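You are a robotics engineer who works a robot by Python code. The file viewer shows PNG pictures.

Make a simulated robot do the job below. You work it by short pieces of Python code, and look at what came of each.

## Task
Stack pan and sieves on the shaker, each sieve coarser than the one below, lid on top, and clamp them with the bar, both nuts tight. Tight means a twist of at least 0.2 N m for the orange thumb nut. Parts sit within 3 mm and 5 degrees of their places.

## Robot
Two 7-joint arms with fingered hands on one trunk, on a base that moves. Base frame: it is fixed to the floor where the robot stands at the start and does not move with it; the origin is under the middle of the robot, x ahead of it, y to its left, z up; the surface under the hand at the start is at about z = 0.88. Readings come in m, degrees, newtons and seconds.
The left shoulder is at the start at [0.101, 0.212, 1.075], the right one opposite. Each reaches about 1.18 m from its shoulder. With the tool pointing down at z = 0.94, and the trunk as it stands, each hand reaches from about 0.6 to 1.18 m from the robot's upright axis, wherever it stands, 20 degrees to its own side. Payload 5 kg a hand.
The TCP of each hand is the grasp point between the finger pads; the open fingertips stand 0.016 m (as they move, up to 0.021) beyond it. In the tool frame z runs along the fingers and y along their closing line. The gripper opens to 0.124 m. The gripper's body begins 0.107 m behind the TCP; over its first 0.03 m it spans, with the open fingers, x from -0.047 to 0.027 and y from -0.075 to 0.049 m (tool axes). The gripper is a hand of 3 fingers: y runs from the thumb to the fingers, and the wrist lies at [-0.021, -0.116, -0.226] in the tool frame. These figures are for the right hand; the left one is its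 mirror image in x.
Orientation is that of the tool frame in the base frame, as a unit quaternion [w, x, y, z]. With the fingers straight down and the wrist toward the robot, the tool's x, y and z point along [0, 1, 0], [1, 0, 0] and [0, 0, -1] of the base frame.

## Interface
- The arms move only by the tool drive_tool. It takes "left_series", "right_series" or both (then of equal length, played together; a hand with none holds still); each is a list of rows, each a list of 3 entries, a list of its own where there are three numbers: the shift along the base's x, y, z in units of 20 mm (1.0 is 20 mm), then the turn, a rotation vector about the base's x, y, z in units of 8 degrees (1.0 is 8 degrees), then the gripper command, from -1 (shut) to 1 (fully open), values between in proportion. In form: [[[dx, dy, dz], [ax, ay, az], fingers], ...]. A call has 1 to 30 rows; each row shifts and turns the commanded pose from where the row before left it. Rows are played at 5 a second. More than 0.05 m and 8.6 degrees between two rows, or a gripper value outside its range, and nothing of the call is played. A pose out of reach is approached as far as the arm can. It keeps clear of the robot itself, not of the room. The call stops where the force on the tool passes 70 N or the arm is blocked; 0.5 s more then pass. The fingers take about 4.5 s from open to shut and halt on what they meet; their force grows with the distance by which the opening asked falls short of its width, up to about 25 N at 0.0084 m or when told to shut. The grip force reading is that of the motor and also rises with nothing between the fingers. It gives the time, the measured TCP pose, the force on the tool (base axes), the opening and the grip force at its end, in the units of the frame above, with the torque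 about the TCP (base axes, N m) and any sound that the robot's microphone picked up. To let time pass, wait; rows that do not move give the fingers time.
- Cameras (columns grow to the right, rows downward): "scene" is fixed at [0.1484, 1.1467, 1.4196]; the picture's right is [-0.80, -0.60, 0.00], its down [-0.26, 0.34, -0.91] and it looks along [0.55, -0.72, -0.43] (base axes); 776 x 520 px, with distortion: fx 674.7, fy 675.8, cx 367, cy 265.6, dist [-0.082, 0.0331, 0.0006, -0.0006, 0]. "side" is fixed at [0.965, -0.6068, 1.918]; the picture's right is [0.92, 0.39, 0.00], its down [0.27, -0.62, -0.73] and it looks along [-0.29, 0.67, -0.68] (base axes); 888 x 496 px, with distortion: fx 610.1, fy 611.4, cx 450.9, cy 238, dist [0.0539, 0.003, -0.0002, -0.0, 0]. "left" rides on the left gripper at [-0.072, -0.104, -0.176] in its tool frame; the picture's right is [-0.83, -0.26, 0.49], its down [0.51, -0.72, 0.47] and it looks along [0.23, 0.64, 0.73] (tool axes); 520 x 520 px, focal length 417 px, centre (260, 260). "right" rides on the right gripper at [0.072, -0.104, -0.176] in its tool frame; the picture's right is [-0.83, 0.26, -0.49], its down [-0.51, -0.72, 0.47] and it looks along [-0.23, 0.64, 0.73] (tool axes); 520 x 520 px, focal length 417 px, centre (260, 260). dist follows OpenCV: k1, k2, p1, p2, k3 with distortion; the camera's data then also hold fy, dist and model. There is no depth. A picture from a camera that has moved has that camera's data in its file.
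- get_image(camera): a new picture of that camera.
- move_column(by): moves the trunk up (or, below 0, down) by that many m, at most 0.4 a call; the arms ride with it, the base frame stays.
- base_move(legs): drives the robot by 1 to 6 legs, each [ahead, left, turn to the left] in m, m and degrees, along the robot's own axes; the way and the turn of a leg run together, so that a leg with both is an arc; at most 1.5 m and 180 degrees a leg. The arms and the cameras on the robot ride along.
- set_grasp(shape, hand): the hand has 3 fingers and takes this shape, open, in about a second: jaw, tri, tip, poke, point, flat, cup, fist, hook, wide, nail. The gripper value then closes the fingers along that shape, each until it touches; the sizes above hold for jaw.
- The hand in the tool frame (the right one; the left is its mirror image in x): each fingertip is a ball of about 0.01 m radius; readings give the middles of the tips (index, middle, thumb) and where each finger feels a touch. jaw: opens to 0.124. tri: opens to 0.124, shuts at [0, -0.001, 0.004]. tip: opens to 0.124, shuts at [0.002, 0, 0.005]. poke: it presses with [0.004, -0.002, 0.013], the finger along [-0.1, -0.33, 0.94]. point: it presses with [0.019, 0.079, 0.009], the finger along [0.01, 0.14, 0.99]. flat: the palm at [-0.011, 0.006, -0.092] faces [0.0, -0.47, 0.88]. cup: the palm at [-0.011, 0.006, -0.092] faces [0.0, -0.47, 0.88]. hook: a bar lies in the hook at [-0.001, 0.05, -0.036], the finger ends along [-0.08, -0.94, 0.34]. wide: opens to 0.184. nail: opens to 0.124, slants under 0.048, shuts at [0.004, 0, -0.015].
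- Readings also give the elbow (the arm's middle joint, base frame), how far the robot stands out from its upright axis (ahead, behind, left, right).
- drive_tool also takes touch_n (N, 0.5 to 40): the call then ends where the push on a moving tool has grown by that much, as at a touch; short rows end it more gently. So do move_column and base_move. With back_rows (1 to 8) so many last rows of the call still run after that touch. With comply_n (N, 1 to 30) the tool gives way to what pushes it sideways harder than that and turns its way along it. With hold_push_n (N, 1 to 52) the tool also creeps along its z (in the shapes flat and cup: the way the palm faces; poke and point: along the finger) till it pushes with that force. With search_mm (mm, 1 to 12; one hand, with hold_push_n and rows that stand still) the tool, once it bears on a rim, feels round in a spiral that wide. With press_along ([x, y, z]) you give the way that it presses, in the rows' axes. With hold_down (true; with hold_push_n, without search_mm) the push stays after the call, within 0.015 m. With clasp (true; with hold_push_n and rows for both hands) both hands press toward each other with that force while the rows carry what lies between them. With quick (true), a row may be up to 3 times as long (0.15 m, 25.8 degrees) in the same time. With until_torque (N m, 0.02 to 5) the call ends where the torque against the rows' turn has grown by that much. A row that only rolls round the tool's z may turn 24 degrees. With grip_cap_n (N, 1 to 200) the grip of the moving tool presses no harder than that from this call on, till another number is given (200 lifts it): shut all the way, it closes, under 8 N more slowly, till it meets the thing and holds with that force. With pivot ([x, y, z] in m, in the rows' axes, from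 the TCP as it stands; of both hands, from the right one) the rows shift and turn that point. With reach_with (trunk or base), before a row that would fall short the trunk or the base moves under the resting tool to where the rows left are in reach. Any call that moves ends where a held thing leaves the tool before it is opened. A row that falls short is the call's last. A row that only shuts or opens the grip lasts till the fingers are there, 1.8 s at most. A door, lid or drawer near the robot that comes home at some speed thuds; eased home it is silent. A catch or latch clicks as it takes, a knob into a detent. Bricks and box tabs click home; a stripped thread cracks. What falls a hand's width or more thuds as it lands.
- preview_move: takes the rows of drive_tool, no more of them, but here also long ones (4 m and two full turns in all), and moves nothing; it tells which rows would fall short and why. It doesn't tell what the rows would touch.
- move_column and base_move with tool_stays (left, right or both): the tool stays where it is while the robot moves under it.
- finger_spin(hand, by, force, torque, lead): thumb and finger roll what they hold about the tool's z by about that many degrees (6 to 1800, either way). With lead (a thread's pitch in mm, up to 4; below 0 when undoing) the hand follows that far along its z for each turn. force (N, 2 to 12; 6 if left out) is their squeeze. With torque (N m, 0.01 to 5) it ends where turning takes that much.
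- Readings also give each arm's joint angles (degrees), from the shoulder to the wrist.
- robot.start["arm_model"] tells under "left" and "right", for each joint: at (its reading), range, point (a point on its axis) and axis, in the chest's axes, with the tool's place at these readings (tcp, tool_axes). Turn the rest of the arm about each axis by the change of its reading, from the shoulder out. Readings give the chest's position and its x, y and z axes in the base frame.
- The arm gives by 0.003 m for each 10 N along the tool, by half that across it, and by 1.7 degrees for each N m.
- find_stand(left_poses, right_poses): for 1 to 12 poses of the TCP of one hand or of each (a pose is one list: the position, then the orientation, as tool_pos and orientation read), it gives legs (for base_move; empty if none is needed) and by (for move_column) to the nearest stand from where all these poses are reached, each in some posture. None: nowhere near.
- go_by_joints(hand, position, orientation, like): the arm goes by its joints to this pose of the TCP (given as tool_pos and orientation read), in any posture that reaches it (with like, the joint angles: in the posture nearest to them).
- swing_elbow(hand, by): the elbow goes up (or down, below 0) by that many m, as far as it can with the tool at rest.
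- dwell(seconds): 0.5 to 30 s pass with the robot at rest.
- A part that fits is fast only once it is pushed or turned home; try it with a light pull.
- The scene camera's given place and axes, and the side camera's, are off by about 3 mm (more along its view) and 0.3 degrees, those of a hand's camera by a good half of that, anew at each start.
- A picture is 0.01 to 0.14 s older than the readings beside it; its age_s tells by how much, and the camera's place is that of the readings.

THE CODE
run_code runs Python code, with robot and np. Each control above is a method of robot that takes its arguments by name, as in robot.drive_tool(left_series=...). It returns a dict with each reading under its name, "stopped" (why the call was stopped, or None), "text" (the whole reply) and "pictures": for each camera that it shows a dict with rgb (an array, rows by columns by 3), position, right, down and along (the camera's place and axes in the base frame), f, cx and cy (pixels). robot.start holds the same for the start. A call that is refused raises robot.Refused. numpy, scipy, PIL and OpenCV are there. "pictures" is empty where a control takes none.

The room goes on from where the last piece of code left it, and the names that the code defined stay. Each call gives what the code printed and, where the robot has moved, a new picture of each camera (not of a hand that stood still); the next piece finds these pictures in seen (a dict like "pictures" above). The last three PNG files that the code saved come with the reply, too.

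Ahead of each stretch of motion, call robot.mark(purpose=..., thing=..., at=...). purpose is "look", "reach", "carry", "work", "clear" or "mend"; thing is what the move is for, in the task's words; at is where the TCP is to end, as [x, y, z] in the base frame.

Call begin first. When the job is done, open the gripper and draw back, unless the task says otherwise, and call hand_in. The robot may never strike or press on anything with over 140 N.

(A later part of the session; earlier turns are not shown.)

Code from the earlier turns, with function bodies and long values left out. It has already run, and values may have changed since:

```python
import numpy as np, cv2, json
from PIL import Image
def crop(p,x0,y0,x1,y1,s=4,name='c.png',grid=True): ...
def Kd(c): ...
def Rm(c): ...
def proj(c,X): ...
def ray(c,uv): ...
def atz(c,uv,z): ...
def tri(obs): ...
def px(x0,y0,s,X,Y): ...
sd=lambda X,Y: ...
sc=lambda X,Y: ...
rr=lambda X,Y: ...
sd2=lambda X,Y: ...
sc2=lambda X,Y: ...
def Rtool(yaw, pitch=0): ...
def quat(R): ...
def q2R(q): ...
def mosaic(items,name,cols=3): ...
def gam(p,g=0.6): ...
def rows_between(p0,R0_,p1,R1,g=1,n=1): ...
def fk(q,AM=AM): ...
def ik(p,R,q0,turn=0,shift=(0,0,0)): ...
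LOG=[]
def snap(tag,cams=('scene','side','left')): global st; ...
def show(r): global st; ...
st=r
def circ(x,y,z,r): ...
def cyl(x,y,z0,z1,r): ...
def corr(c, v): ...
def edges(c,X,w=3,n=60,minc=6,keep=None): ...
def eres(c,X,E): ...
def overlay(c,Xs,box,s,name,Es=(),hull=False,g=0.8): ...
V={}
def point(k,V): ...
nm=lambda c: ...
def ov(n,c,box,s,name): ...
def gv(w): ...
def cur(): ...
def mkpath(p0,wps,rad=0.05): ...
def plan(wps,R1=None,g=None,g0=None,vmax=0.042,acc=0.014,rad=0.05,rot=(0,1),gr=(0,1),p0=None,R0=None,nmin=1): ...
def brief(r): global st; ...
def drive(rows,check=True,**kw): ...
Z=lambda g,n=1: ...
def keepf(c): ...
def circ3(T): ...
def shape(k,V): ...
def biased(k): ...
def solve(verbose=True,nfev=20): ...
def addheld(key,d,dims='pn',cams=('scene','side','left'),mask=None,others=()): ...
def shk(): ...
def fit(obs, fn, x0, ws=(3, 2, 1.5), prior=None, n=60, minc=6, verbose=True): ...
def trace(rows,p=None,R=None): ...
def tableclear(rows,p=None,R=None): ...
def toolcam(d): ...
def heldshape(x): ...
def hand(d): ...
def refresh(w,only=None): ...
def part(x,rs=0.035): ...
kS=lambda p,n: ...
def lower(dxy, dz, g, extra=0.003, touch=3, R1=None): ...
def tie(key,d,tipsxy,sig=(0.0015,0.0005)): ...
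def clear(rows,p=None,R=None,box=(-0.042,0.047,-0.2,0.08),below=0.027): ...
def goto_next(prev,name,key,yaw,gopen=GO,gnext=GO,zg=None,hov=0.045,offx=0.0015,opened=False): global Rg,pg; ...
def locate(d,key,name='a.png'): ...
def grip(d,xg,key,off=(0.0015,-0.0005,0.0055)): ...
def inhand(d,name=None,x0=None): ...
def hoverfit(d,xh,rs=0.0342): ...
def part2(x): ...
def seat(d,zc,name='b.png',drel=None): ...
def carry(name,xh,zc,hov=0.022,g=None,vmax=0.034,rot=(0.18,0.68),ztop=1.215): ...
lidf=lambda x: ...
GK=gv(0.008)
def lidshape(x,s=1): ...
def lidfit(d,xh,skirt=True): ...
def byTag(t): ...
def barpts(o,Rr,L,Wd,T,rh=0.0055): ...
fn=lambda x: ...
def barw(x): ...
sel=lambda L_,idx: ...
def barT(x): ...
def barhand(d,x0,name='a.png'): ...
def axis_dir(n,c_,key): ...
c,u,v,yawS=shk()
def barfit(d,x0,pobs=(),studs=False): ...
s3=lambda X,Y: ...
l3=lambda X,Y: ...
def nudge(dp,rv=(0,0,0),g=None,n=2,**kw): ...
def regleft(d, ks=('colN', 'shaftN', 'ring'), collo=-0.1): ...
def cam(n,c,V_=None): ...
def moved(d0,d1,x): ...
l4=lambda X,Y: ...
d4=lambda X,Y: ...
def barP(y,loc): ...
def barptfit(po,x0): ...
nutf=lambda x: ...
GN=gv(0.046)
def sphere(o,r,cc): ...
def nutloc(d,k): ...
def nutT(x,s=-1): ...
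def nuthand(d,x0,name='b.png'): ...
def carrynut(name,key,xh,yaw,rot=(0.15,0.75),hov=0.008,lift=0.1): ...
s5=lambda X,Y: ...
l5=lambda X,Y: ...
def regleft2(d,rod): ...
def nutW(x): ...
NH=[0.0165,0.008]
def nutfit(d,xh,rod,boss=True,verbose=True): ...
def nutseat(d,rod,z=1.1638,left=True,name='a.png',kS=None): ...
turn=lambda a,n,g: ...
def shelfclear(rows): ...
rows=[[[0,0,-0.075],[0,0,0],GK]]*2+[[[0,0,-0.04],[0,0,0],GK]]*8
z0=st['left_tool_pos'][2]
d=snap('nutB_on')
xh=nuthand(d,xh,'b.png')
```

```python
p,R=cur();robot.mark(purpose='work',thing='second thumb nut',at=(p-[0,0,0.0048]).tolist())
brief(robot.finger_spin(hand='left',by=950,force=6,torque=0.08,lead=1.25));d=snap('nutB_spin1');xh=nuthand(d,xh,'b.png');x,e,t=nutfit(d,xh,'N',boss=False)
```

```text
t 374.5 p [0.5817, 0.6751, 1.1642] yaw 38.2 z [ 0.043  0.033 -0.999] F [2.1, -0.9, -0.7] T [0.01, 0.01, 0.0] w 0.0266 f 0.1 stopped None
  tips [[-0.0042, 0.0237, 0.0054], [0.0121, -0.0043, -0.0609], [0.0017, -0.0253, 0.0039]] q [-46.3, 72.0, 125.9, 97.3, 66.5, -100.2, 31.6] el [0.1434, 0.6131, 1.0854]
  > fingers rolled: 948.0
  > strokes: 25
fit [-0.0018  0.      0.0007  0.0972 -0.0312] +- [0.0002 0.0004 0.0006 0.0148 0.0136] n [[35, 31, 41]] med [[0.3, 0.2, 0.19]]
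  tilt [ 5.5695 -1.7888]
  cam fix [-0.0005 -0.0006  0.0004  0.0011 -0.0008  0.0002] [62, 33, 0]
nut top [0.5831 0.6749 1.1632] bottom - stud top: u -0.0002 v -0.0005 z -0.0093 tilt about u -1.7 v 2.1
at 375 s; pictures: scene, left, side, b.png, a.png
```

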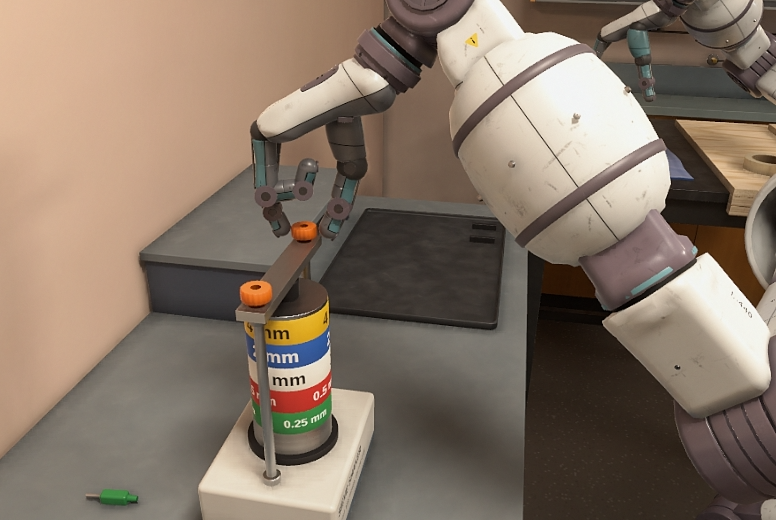

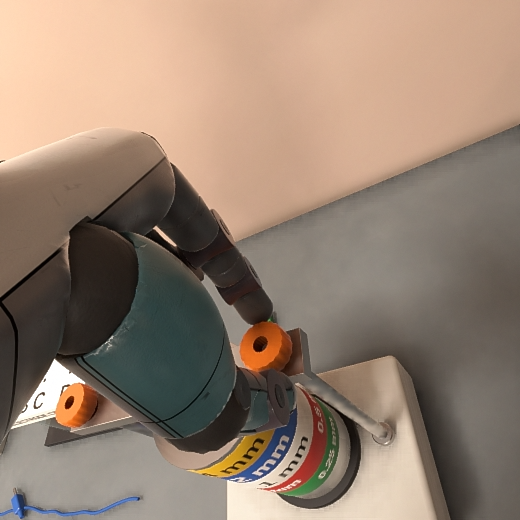

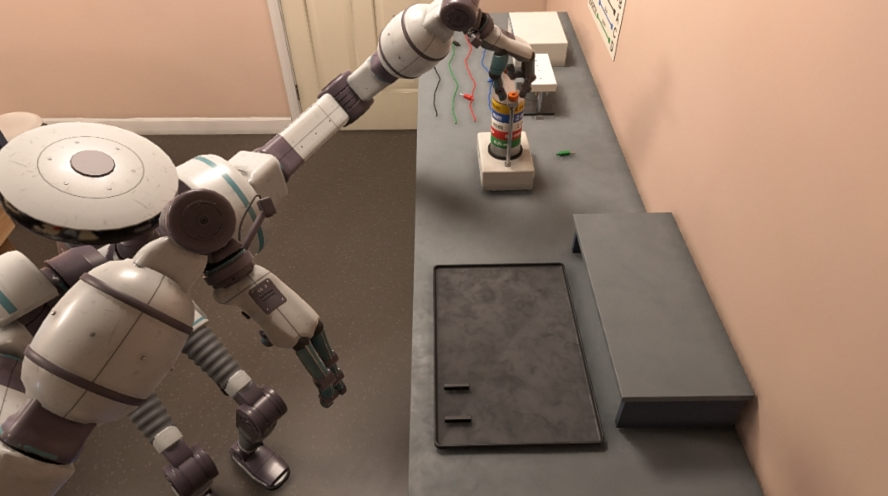

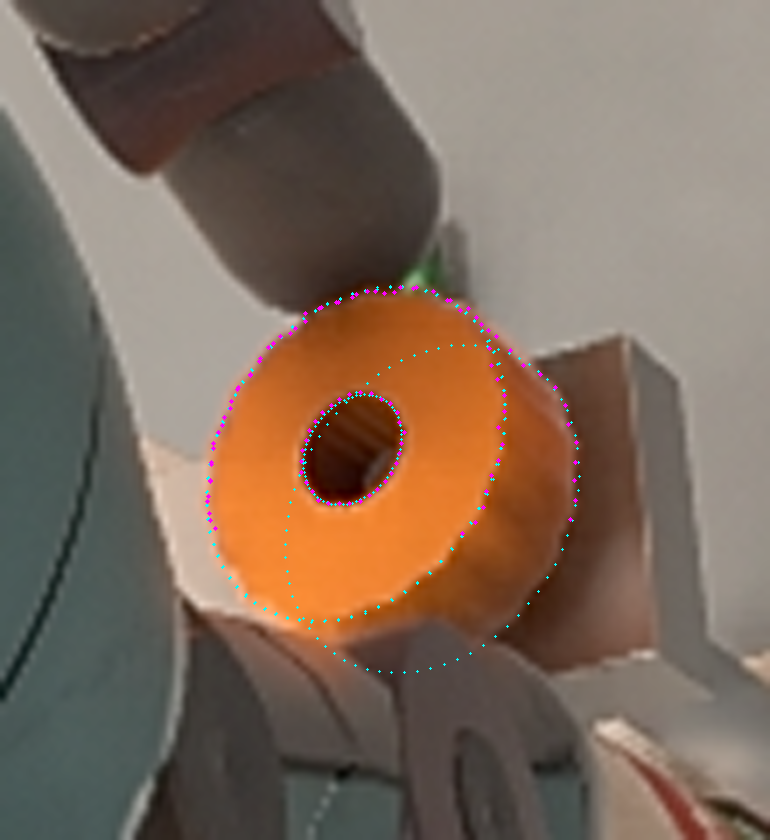

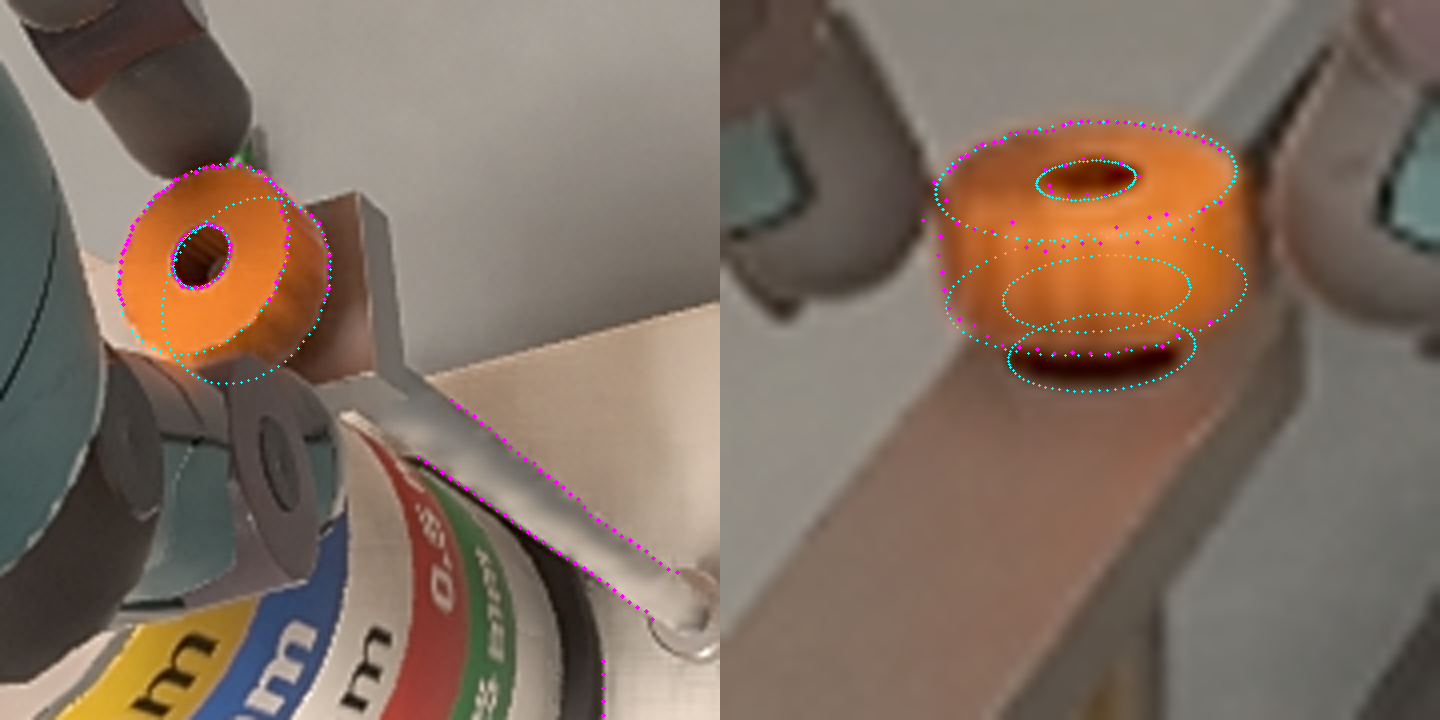

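```python
brief(robot.finger_spin(hand='left',by=240,force=7,torque=0.08,lead=1.25));d=snap('nutB_spin2');xh=nuthand(d,xh,'b.png');x,e,t=nutfit(d,xh,'N',boss=False)
```

```text
t 379.6 p [0.5818, 0.6753, 1.1641] yaw 38.2 z [ 0.045  0.034 -0.998] F [-0.6, 0.4, -0.4] T [0.01, -0.02, 0.03] w 0.0242 f 0.1 stopped the twist at the wrist rose to the torque asked for
  tips [[-0.0089, 0.0234, 0.0046], [0.0121, -0.0043, -0.0609], [0.0086, -0.0246, 0.0036]] q [-46.3, 72.0, 125.9, 97.3, 66.5, -100.2, 31.6] el [0.1434, 0.6131, 1.0854]
  > left_mean force: [0.79, 0.83, -0.03]
  > fingers rolled: 36.0
  > strokes: 1
  > stopped: the twist at the wrist rose to the torque asked for
fit [-0.0019  0.      0.0008  0.0932 -0.0363] +- [0.0002 0.0004 0.0006 0.0148 0.0134] n [[35, 31, 41]] med [[0.27, 0.16, 0.23]]
  tilt [ 5.3392 -2.0816]
  cam fix [-0.0005 -0.0006  0.0004  0.0011 -0.0009  0.0002] [62, 33, 0]
nut top [0.5832 0.6749 1.1631] bottom - stud top: u -0.0001 v -0.0006 z -0.0094 tilt about u -1.9 v 1.8
at 380 s; pictures: scene, side, b.png, a.png
```

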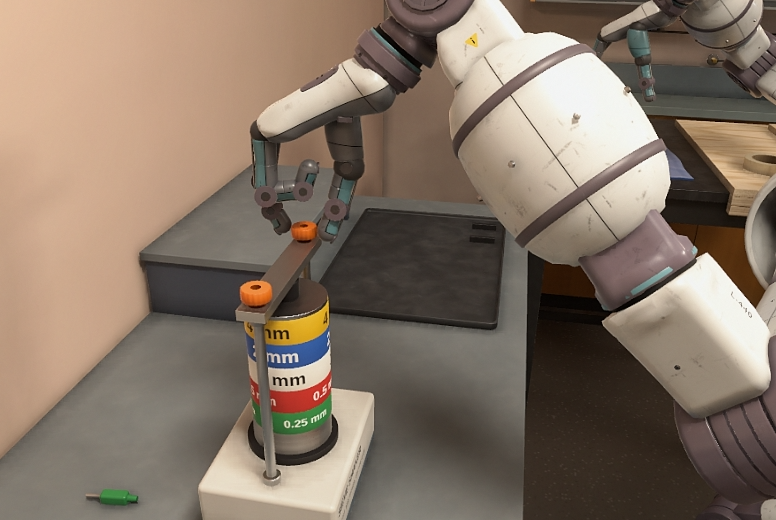

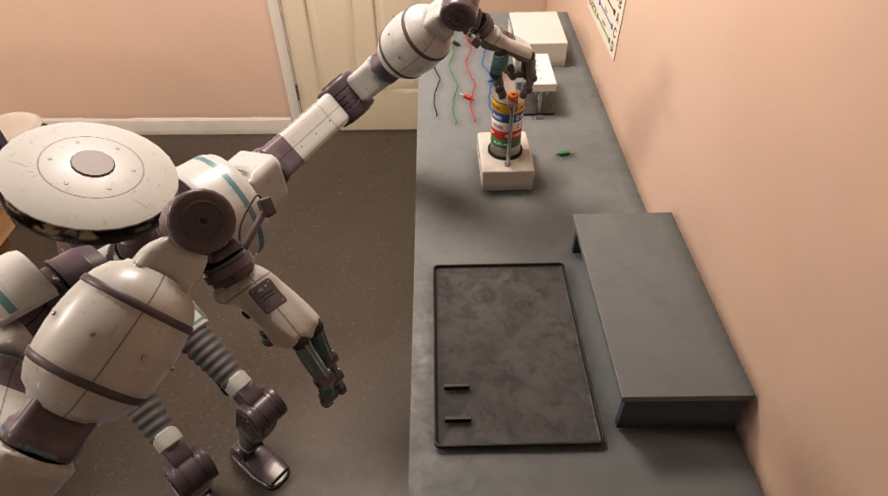

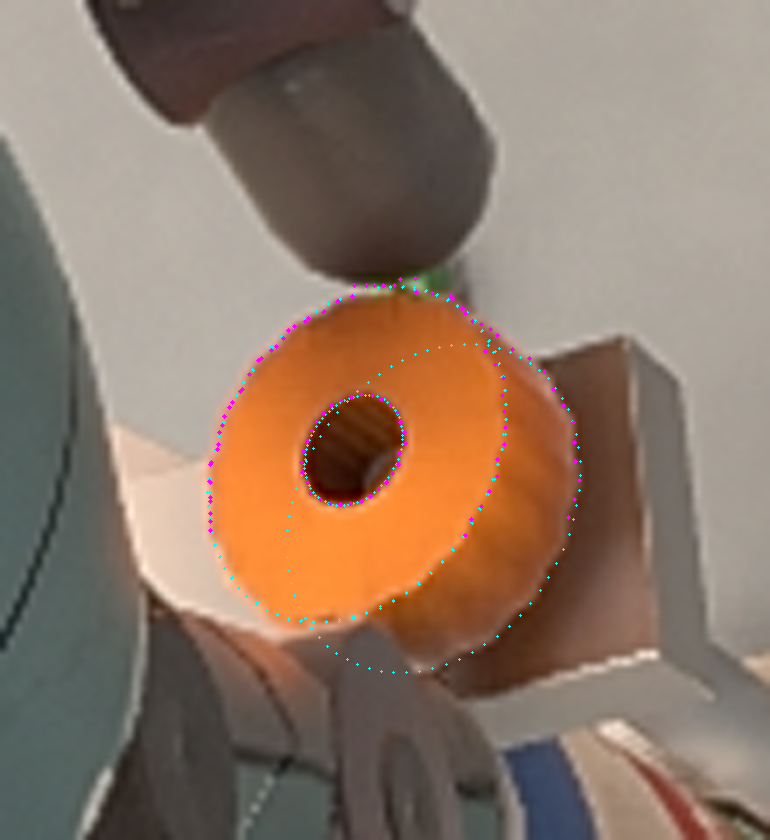

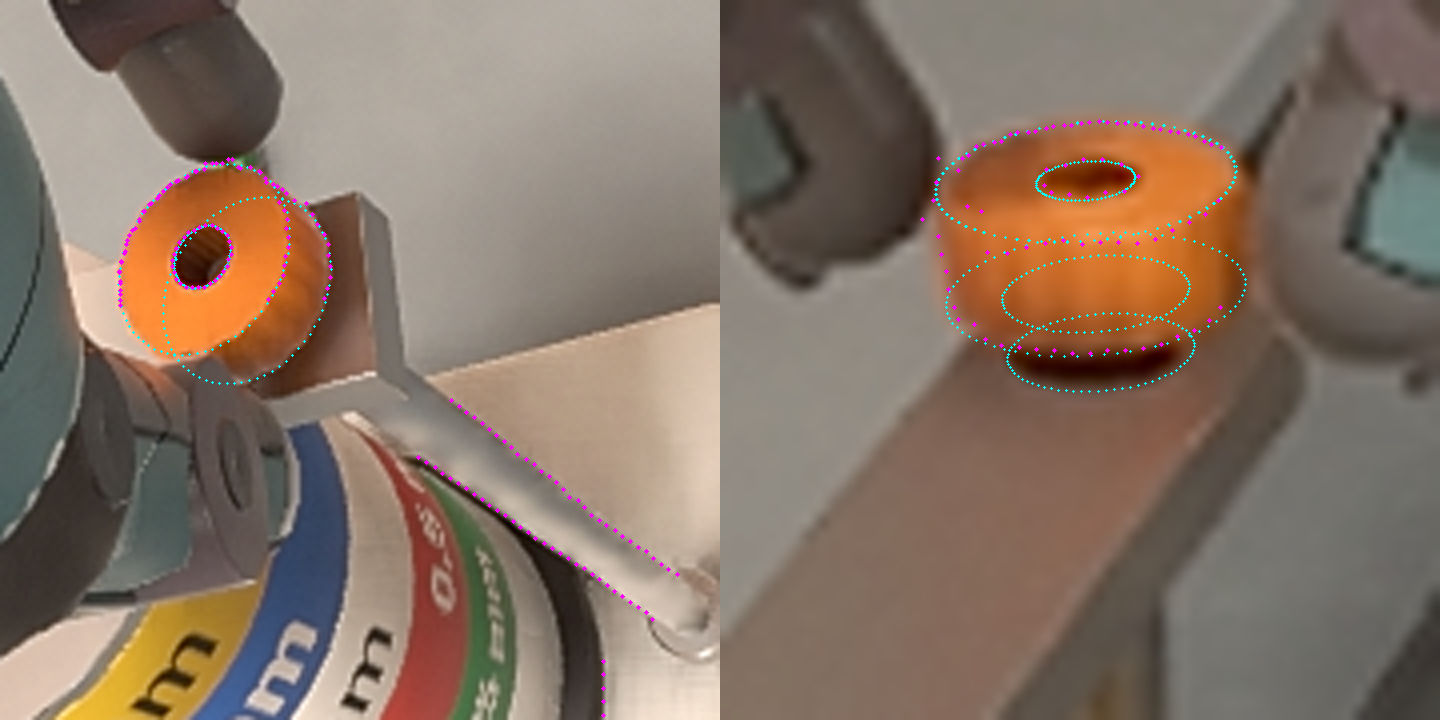

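```python
d=snap('n2pre')
Image.fromarray(d['left']['rgb']).save('l.png')
q=proj(cam('scene',d['scene']),np.r_[V['rodN'],1.163])[0].round()
crop(d['scene'],q[0]-60,q[1]-60,q[0]+60,q[1]+60,6,'s.png')
print(xh, st['left_fingertips'])
p,R=cur();print(p,R)
print(R.T@(np.r_[V['rodN'],1.1631]-p))
```

```text
Traceback (most recent call last):
  File "code87", line 4, in <module>
    crop(d['scene'],q[0]-60,q[1]-60,q[0]+60,q[1]+60,6,'s.png')
    ~~~~^^^^^^^^^^^^^^^^^^^^^^^^^^^^^^^^^^^^^^^^^^^^^^^^^^^^^^
  File "code1", line 11, in crop
    c=np.ascontiguousarray(im[y0:y1,x0:x1]).astype(np.uint8)
                           ~~^^^^^^^^^^^^^
TypeError: slice indices must be integers or None or have an __index__ method
at 380 s; pictures: l.png
```

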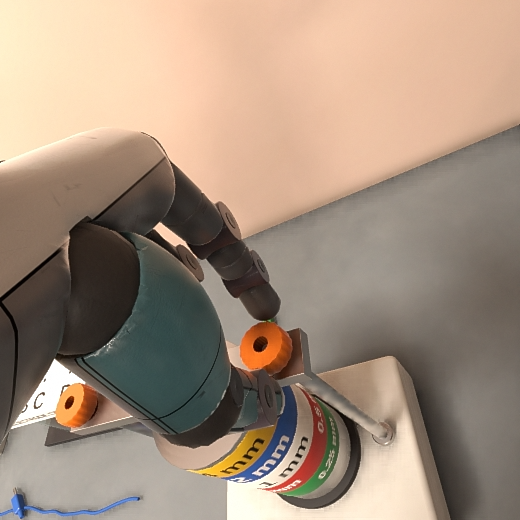

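```python
q=q.astype(int)
crop(d['scene'],q[0]-60,q[1]-60,q[0]+60,q[1]+60,6,'s.png')
print(xh, st['left_fingertips'])
p,R=cur();print(p,R)
print(R.T@(np.r_[V['rodN'],1.1631]-p))
xh2=nuthand(d,xh.copy(),'b.png');print(xh2)
print(NH)
```

```text
[-0.0019  0.      0.0008  0.0932 -0.0363] [[-0.0089, 0.0234, 0.0046], [0.0121, -0.0043, -0.0609], [0.0086, -0.0246, 0.0036]]
[0.5818 0.6753 1.1641] [[-0.6177  0.7851  0.0452]
 [ 0.7864  0.6168  0.0336]
 [-0.0015  0.0563 -0.9984]]
[-0.001   0.0003  0.001 ]
fit [-0.0018  0.0001  0.0009  0.0945 -0.0332] +- [0.0002 0.0004 0.0006 0.0161 0.015 ] n [[35, 31, 41]] med [[0.24, 0.15, 0.2]]
  tilt [ 5.416  -1.9029]
[-0.0018  0.0001  0.0009  0.0945 -0.0332]
[0.016, 0.008]
at 380 s; pictures: s.png, b.png
```

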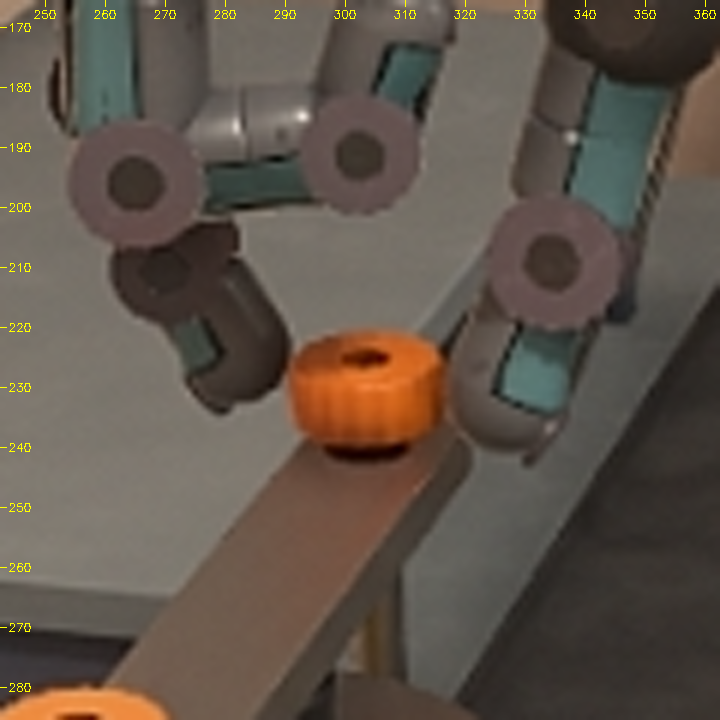

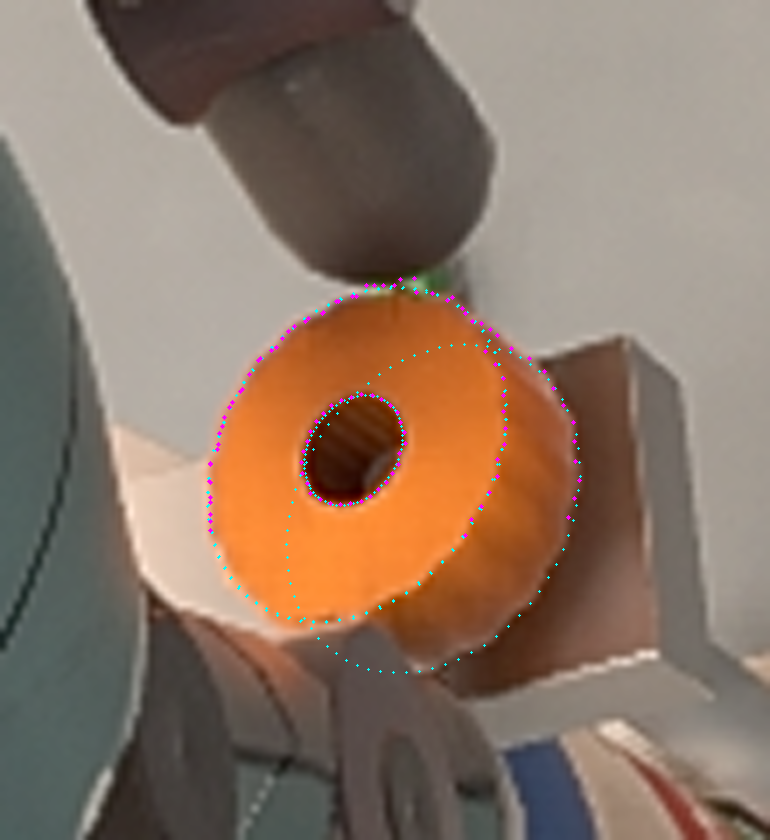

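```python
p,R=cur()
robot.mark(purpose='work',thing='second thumb nut',at=[0.5826,0.6747,1.1632])
rv=np.degrees(np.cross(R[:,2],[0,0,-1]))
dp=R@np.array([-0.0005,0,0])+np.array([0,0,-0.0009])
print(rv,dp)
r=nudge(dp,rv*0.8,gv(0.036),n=2)
```

```text
[-1.9245  2.5912  0.    ] [ 0.0003 -0.0004 -0.0009]
t 380.6 p [0.5826, 0.6756, 1.1635] yaw 38.2 z [ 0.004  0.005 -1.   ] F [0.8, 0.1, -0.5] T [0.01, 0.03, 0.01] w 0.0346 f 0.0 stopped None
  tips [[-0.0015, 0.0276, 0.0049], [0.0124, -0.0047, -0.0576], [0.0002, -0.0293, 0.0039]] q [-46.7, 73.5, 126.8, 95.2, 67.1, -102.9, 30.8] el [0.1559, 0.6133, 1.0875]
  > left joints allow a turn about the tool's z of: [90.0, -30.0]
at 381 s; pictures: scene, left, side
```

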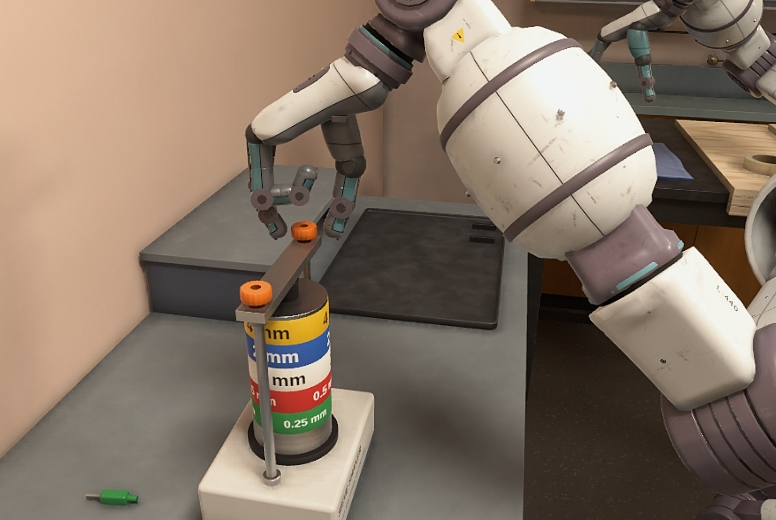

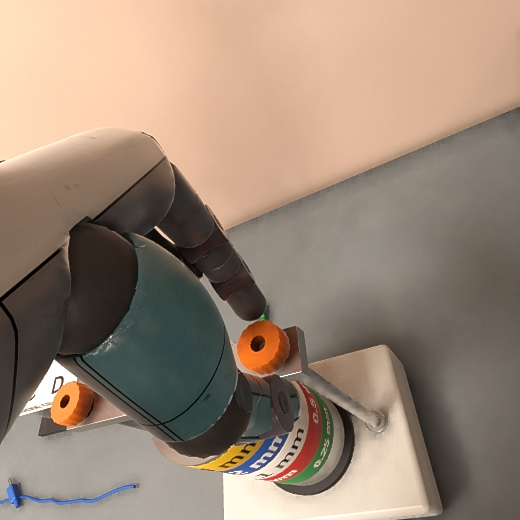

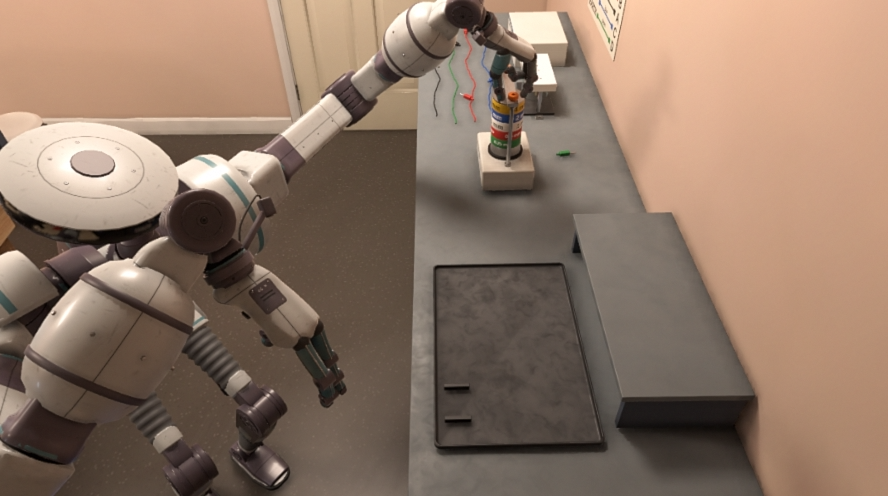

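```python
d=snap('n2c')
x0=xh2.copy();x0[3:]=0.02,0
xh=nuthand(d,x0,'b.png');print(xh)
print(robot.preview_move(left_series=turn(2,25,-1))['text'])
```

```text
fit [-0.0006  0.001   0.0007  0.0402 -0.0277] +- [0.0002 0.0004 0.0006 0.0164 0.0154] n [[37, 31, 40]] med [[0.2, 0.19, 0.21]]
  tilt [ 2.3036 -1.5867]
[-0.0006  0.001   0.0007  0.0402 -0.0277]
every row is in reach
left fingertips at the last pose, as now bent (base frame): [[0.61, 0.669, 1.159], [0.581, 0.688, 1.221], [0.554, 0.682, 1.16]]
at 381 s; pictures: scene, side, b.png
```

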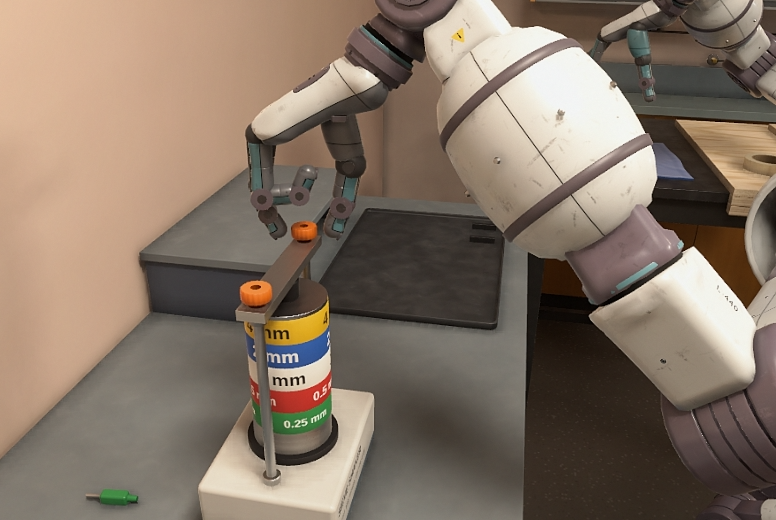

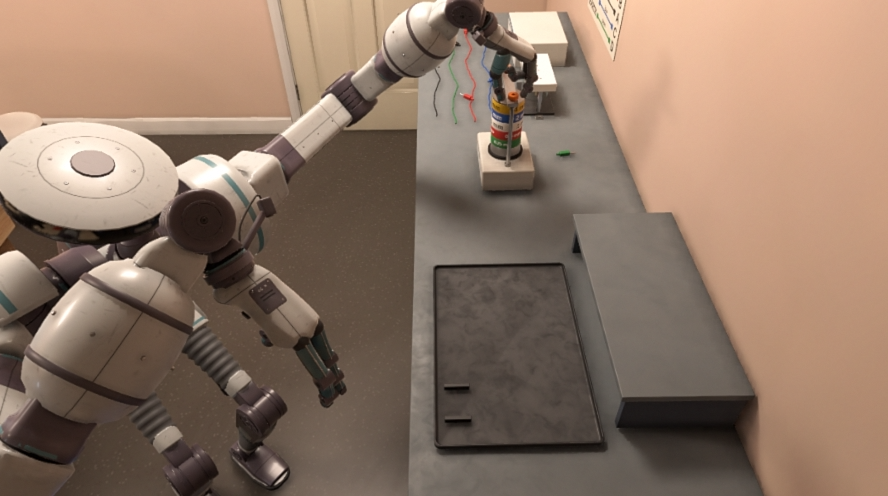

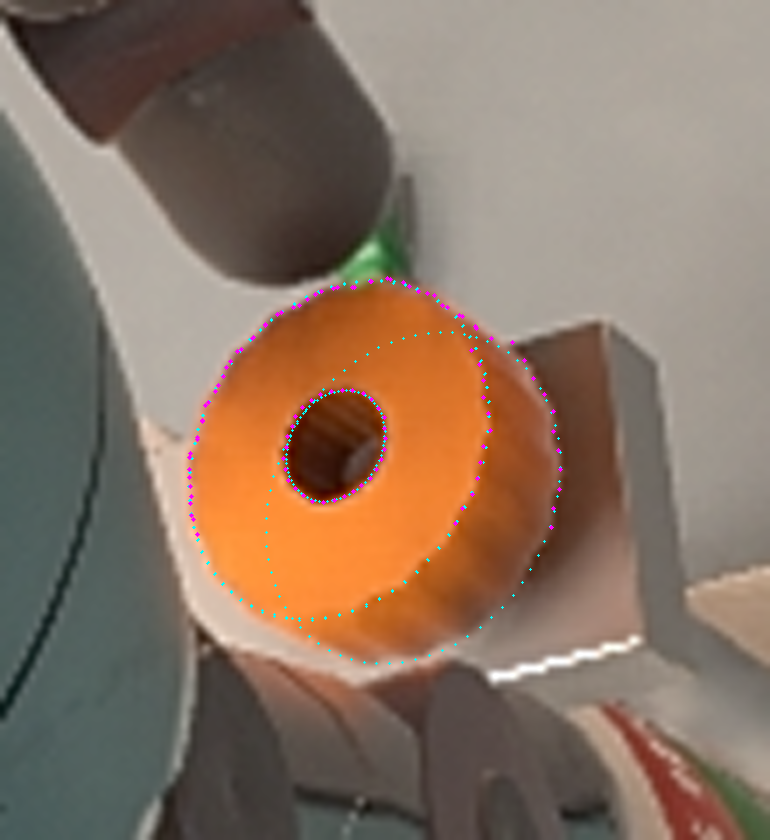

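```python
r=drive(Z(-1,2),check=False,grip_cap_n=25)
```

```text
t 382.4 p [0.5831, 0.6751, 1.1631] yaw 38.2 z [ 0.004  0.005 -1.   ] F [1.4, -2.7, -1.0] T [0.01, -0.02, -0.05] w 0.0222 f 21.1 stopped None
  tips [[-0.0014, 0.02, 0.0035], [0.0119, -0.0044, -0.0692], [-0.0002, -0.0189, 0.0034]] q [-46.7, 73.4, 126.7, 95.3, 67.1, -102.8, 31.0] el [0.1558, 0.611, 1.0842]
  > left_mean force: [-0.12, -0.89, 0.07]
  > left_touch: [[0.0003, 0.0139, 0.0045], -, [0.0004, -0.0121, 0.0034]]
  > left joints allow a turn about the tool's z of: [90.0, -30.0]
at 382 s; pictures: scene, left, side
```

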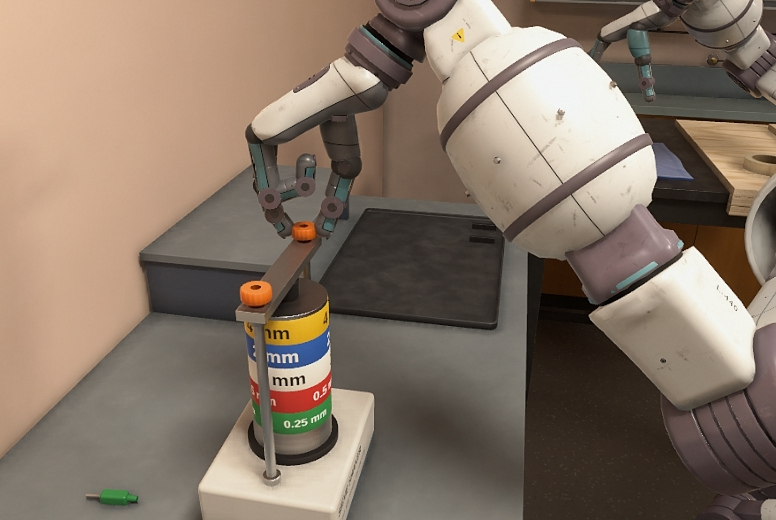

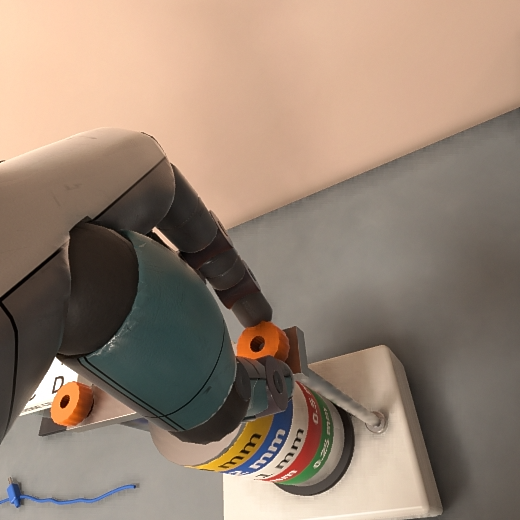

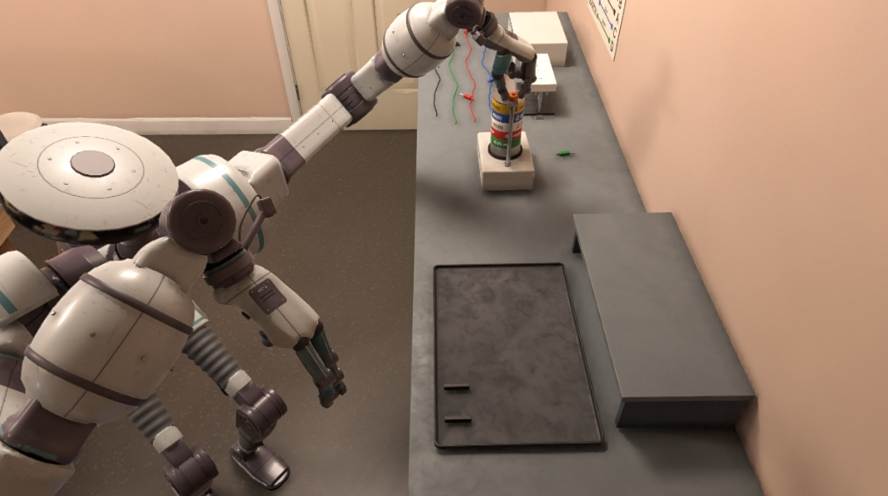

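```python
p,R=cur()
d0=snap('n2g')
r=drive(turn(2,28,-1),check=False,until_torque=0.31,pivot=(R@np.array([0.0,0.0006,0.004])).tolist())
```

```text
t 389.6 p [0.5816, 0.6761, 1.1641] yaw -1.1 z [ 0.009  0.003 -1.   ] F [-0.1, -1.2, -0.1] T [0.0, -0.02, 0.3] w 0.0222 f 25.2 stopped stopped in row 22 (left hand): the torque grew by the amount asked; the commanded pose is now the measured one
  tips [[-0.0033, 0.0195, 0.0046], [0.0123, -0.0025, -0.0714], [0.0004, -0.0201, 0.0031]] q [-41.4, 74.5, 125.0, 85.0, 86.6, -98.7, -7.6] el [0.1621, 0.6115, 1.0752]
  > left_touch: [[-0.0028, 0.0148, 0.0042], -, [-0.0004, -0.011, 0.0029]]
  > left joints allow a turn about the tool's z of: [50.0, -70.0]
  > stopped in row 22 (left hand): the torque grew by the amount asked; the commanded pose is now the measured one
at 390 s; pictures: scene, left, side
```

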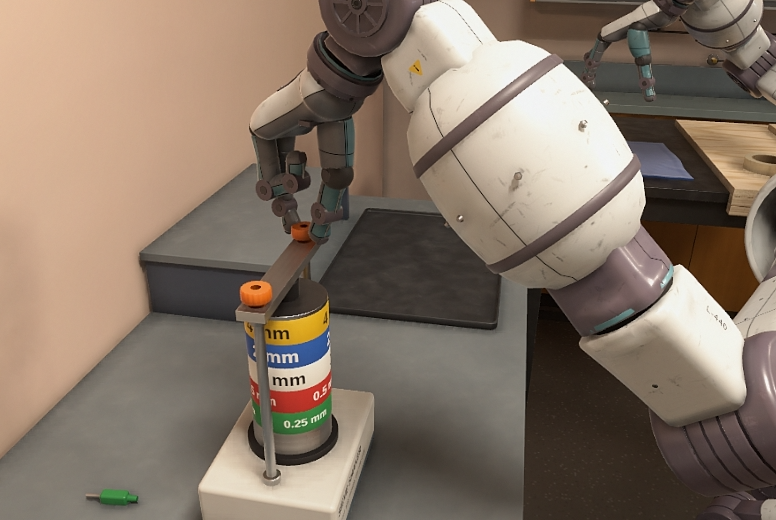

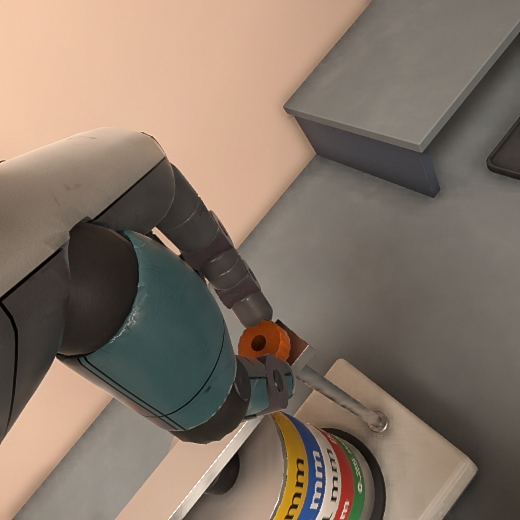

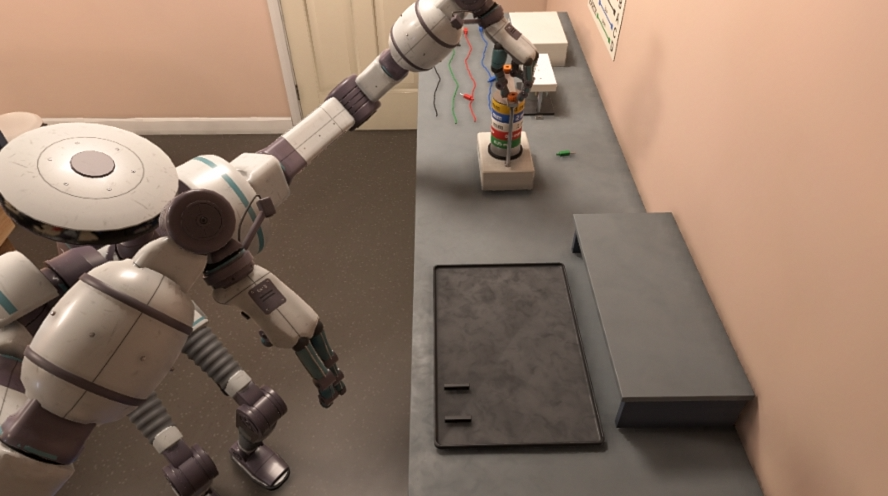

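```python
brief(robot.dwell(seconds=0.5))
d=snap('n2t')
print([ (i,x['tag']) for i,x in enumerate(LOG)][-25:])
```

```text
t 390.1 p [0.5816, 0.6761, 1.1641] yaw -1.1 z [ 0.009  0.003 -1.   ] F [-0.6, -0.9, -0.2] T [0.02, -0.02, 0.3] w 0.0222 f 24.8 stopped None
  tips [[-0.0033, 0.0195, 0.0046], [0.0123, -0.0025, -0.0714], [0.0004, -0.0201, 0.0031]] q [-41.4, 74.5, 125.0, 85.0, 86.6, -98.7, -7.6] el [0.1621, 0.6115, 1.0752]
  > left_mean force: [-0.76, -1.12, 0.32]
  > left_touch: [[-0.0031, 0.0146, 0.0052], -, [-0.0011, -0.011, 0.0032]]
[(54, 'nutA_at'), (55, 'nutA_grip'), (56, 'first thumb nut_hover'), (57, 'nutA_hover2'), (58, 'nutA_on'), (59, 'nutA_spin1'), (60, 'nutA_spin2'), (61, 'elbow_up'), (62, 'nutA_recentre'), (63, 'nutA_hard'), (64, 'nutA_turn'), (65, 'nutA_released'), (66, 'nutB_above'), (67, 'nutB_at'), (68, 'nutB_grip'), (69, 'nutB_hover'), (70, 'nutB_hover1'), (71, 'nutB_hover2'), (72, 'nutB_on'), (73, 'nutB_spin1'), (74, 'nutB_spin2'), (75, 'n2pre'), (76, 'n2c'), (77, 'n2g'), (78, 'n2t')]
at 390 s; pictures: scene, side
```

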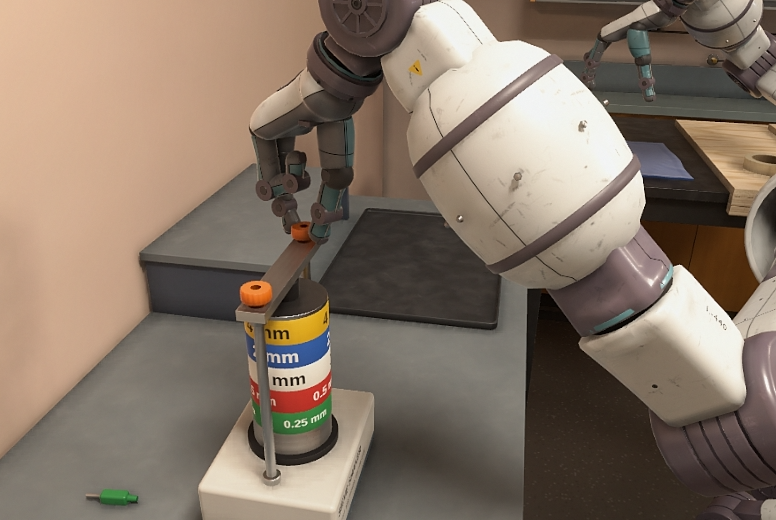

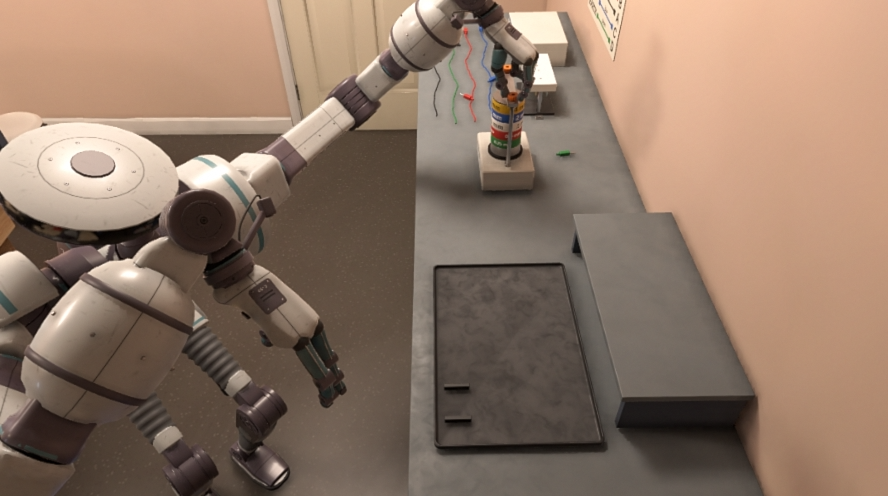

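```python
import cv2
ims=[]
for i in (60,62,63,64,65,66,72,74,77,78):
    im=LOG[i]['scene']['rgb'][265:335,222:292]
    im=cv2.resize(np.ascontiguousarray(im).astype(np.uint8),None,fx=4.5,fy=4.5,interpolation=cv2.INTER_CUBIC)
    cv2.putText(im,LOG[i]['tag'],(5,15),cv2.FONT_HERSHEY_SIMPLEX,0.5,(255,255,0),1)
    ims.append(im)
    print(LOG[i]['tag'],LOG[i]['p'],LOG[i]['tips'][[0,2]].tolist(),LOG[i]['w'],'yaw',np.degrees(np.arctan2(LOG[i]['R'][1,1],LOG[i]['R'][0,1])).round(1))
Image.fromarray(np.vstack([np.hstack(ims[:5]),np.hstack(ims[5:])])).save('m.png')
for i in (66,67,72,74,75,77,78):
    print(LOG[i]['tag'],end=' ');nutseat(LOG[i],'F',left=False,name=None,kS=lambda p,n:True)
```

```text
nutA_spin2 [0.5195 0.7986 1.171 ] [[-0.0022, 0.0251, 0.0045], [-0.0011, -0.0255, 0.003]] 0.0315 yaw -3.2
nutA_recentre [0.5219 0.803  1.1633] [[-0.0018, 0.029, 0.0051], [-0.0004, -0.0296, 0.0036]] 0.0374 yaw 37.8
nutA_hard [0.5214 0.805  1.1617] [[-0.0112, 0.0183, 0.0061], [-0.0006, -0.0195, 0.0029]] 0.0182 yaw 38.3
nutA_turn [0.5248 0.8008 1.1632] [[-0.0021, 0.0179, 0.0049], [-0.005, -0.0199, 0.003]] 0.0181 yaw -1.8
nutA_released [0.5229 0.8002 1.1621] [[0.0004, 0.0328, 0.0046], [-0.0006, -0.0337, 0.0044]] 0.0452 yaw -1.6
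nutB_above [0.921  0.1234 0.9331] [[0.0004, 0.0328, 0.0046], [-0.0006, -0.0337, 0.0044]] 0.0453 yaw -68.3
nutB_on [0.5828 0.6763 1.1678] [[-0.002, 0.02, 0.0065], [0.0003, -0.0202, 0.0037]] 0.0178 yaw 38.2
nutB_spin2 [0.5818 0.6753 1.1641] [[-0.0089, 0.0234, 0.0046], [0.0086, -0.0246, 0.0036]] 0.0242 yaw 38.2
n2g [0.5831 0.6751 1.1631] [[-0.0014, 0.02, 0.0035], [-0.0002, -0.0189, 0.0034]] 0.0222 yaw 38.2
n2t [0.5816 0.6761 1.1641] [[-0.0033, 0.0195, 0.0046], [0.0004, -0.0201, 0.0031]] 0.0222 yaw -1.1
nutB_above nut top z 1.1634 off [0.     0.0001] tilt [-0.1464  0.5445]
nutB_at nut top z 1.1634 off [-0.  0.] tilt [ 0.723  -0.3217]
nutB_on nut top z 1.1634 off [0. 0.] tilt [-0.1314  0.5047]
nutB_spin2 nut top z 1.1634 off [0.     0.0001] tilt [-0.1348  0.4581]
n2pre nut top z 1.1634 off [0.     0.0001] tilt [-0.1142  0.491 ]
n2g nut top z 1.1633 off [0.     0.0001] tilt [-0.1386  0.5438]
n2t nut top z 1.1633 off [0.     0.0001] tilt [-0.0764  0.481 ]
at 390 s; pictures: m.png
```

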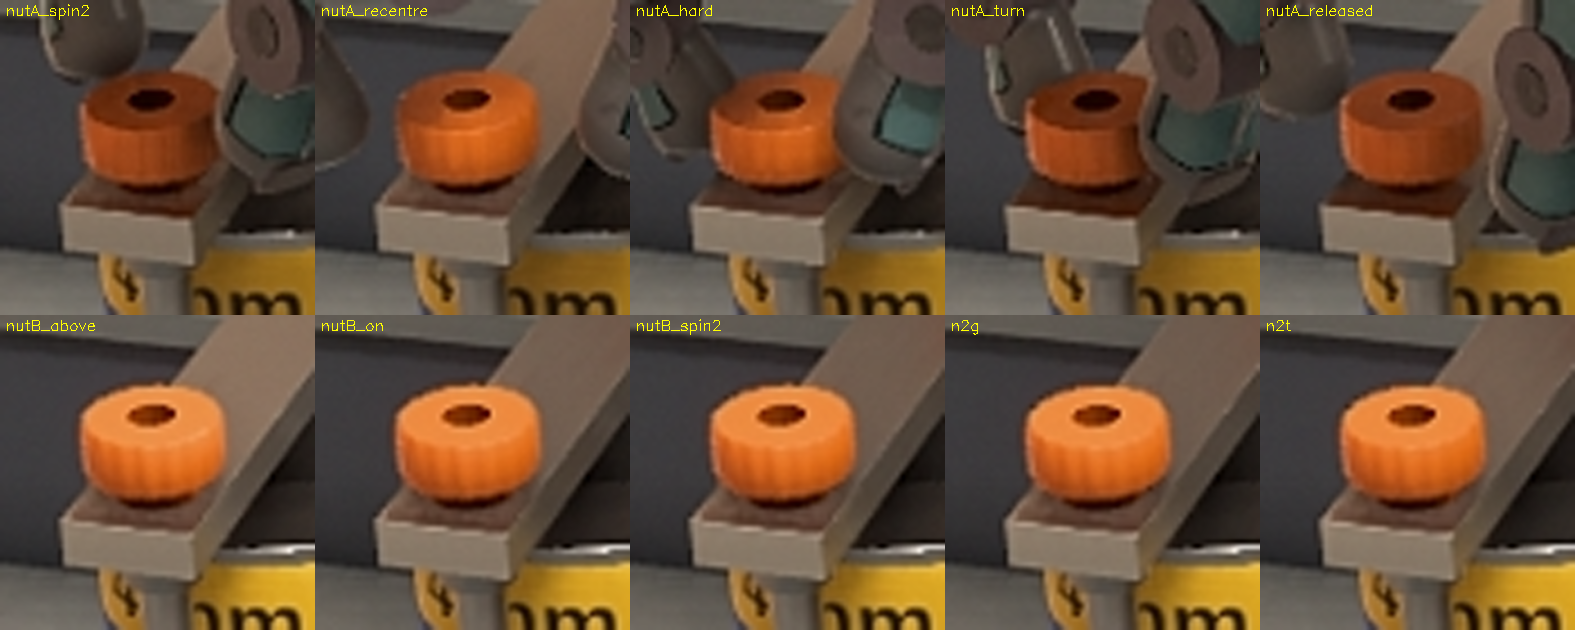

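```python
p,R=cur()
pe=p+np.array([0,0,0.10])-0.14*u
rowsX=plan([p+np.array([0,0,0.075]),pe],Rtool(8,-15),g=1.0,g0=GN,vmax=0.035,acc=0.01,rad=0.03,rot=(0.2,1),gr=(0.2,1))
print(len(rowsX),pe)
print(np.round([r[0]+r[1]+[r[2]] for r in rowsX],2))
print(robot.preview_move(left_series=rowsX)['text'])
print(Rtool(8,-15))
```

```text
10 [0.4549 0.6166 1.2641]
[[ 0.    0.    0.3   0.   -0.    0.   -0.26]
 [ 0.    0.    0.73  0.   -0.    0.   -0.26]
 [ 0.    0.    1.16  0.   -0.02  0.02 -0.24]
 [-0.44 -0.21  1.37  0.02 -0.33  0.2  -0.01]
 [-1.26 -0.59  0.52  0.02 -0.33  0.2   0.21]
 [-1.34 -0.63  0.26  0.02 -0.33  0.2   0.44]
 [-1.34 -0.63  0.26  0.02 -0.33  0.2   0.67]
 [-1.03 -0.49  0.2   0.01 -0.25  0.16  0.84]
 [-0.65 -0.31  0.13  0.01 -0.16  0.1   0.95]
 [-0.27 -0.13  0.05  0.   -0.07  0.04  1.  ]]
every row is in reach
left fingertips at the last pose, as now bent (base frame): [[0.476, 0.617, 1.264], [0.433, 0.626, 1.332], [0.438, 0.614, 1.256]]
[[-0.1392  0.9565  0.2563]
 [ 0.9903  0.1344  0.036 ]
 [ 0.      0.2588 -0.9659]]
at 390 s; pictures: scene, side
```

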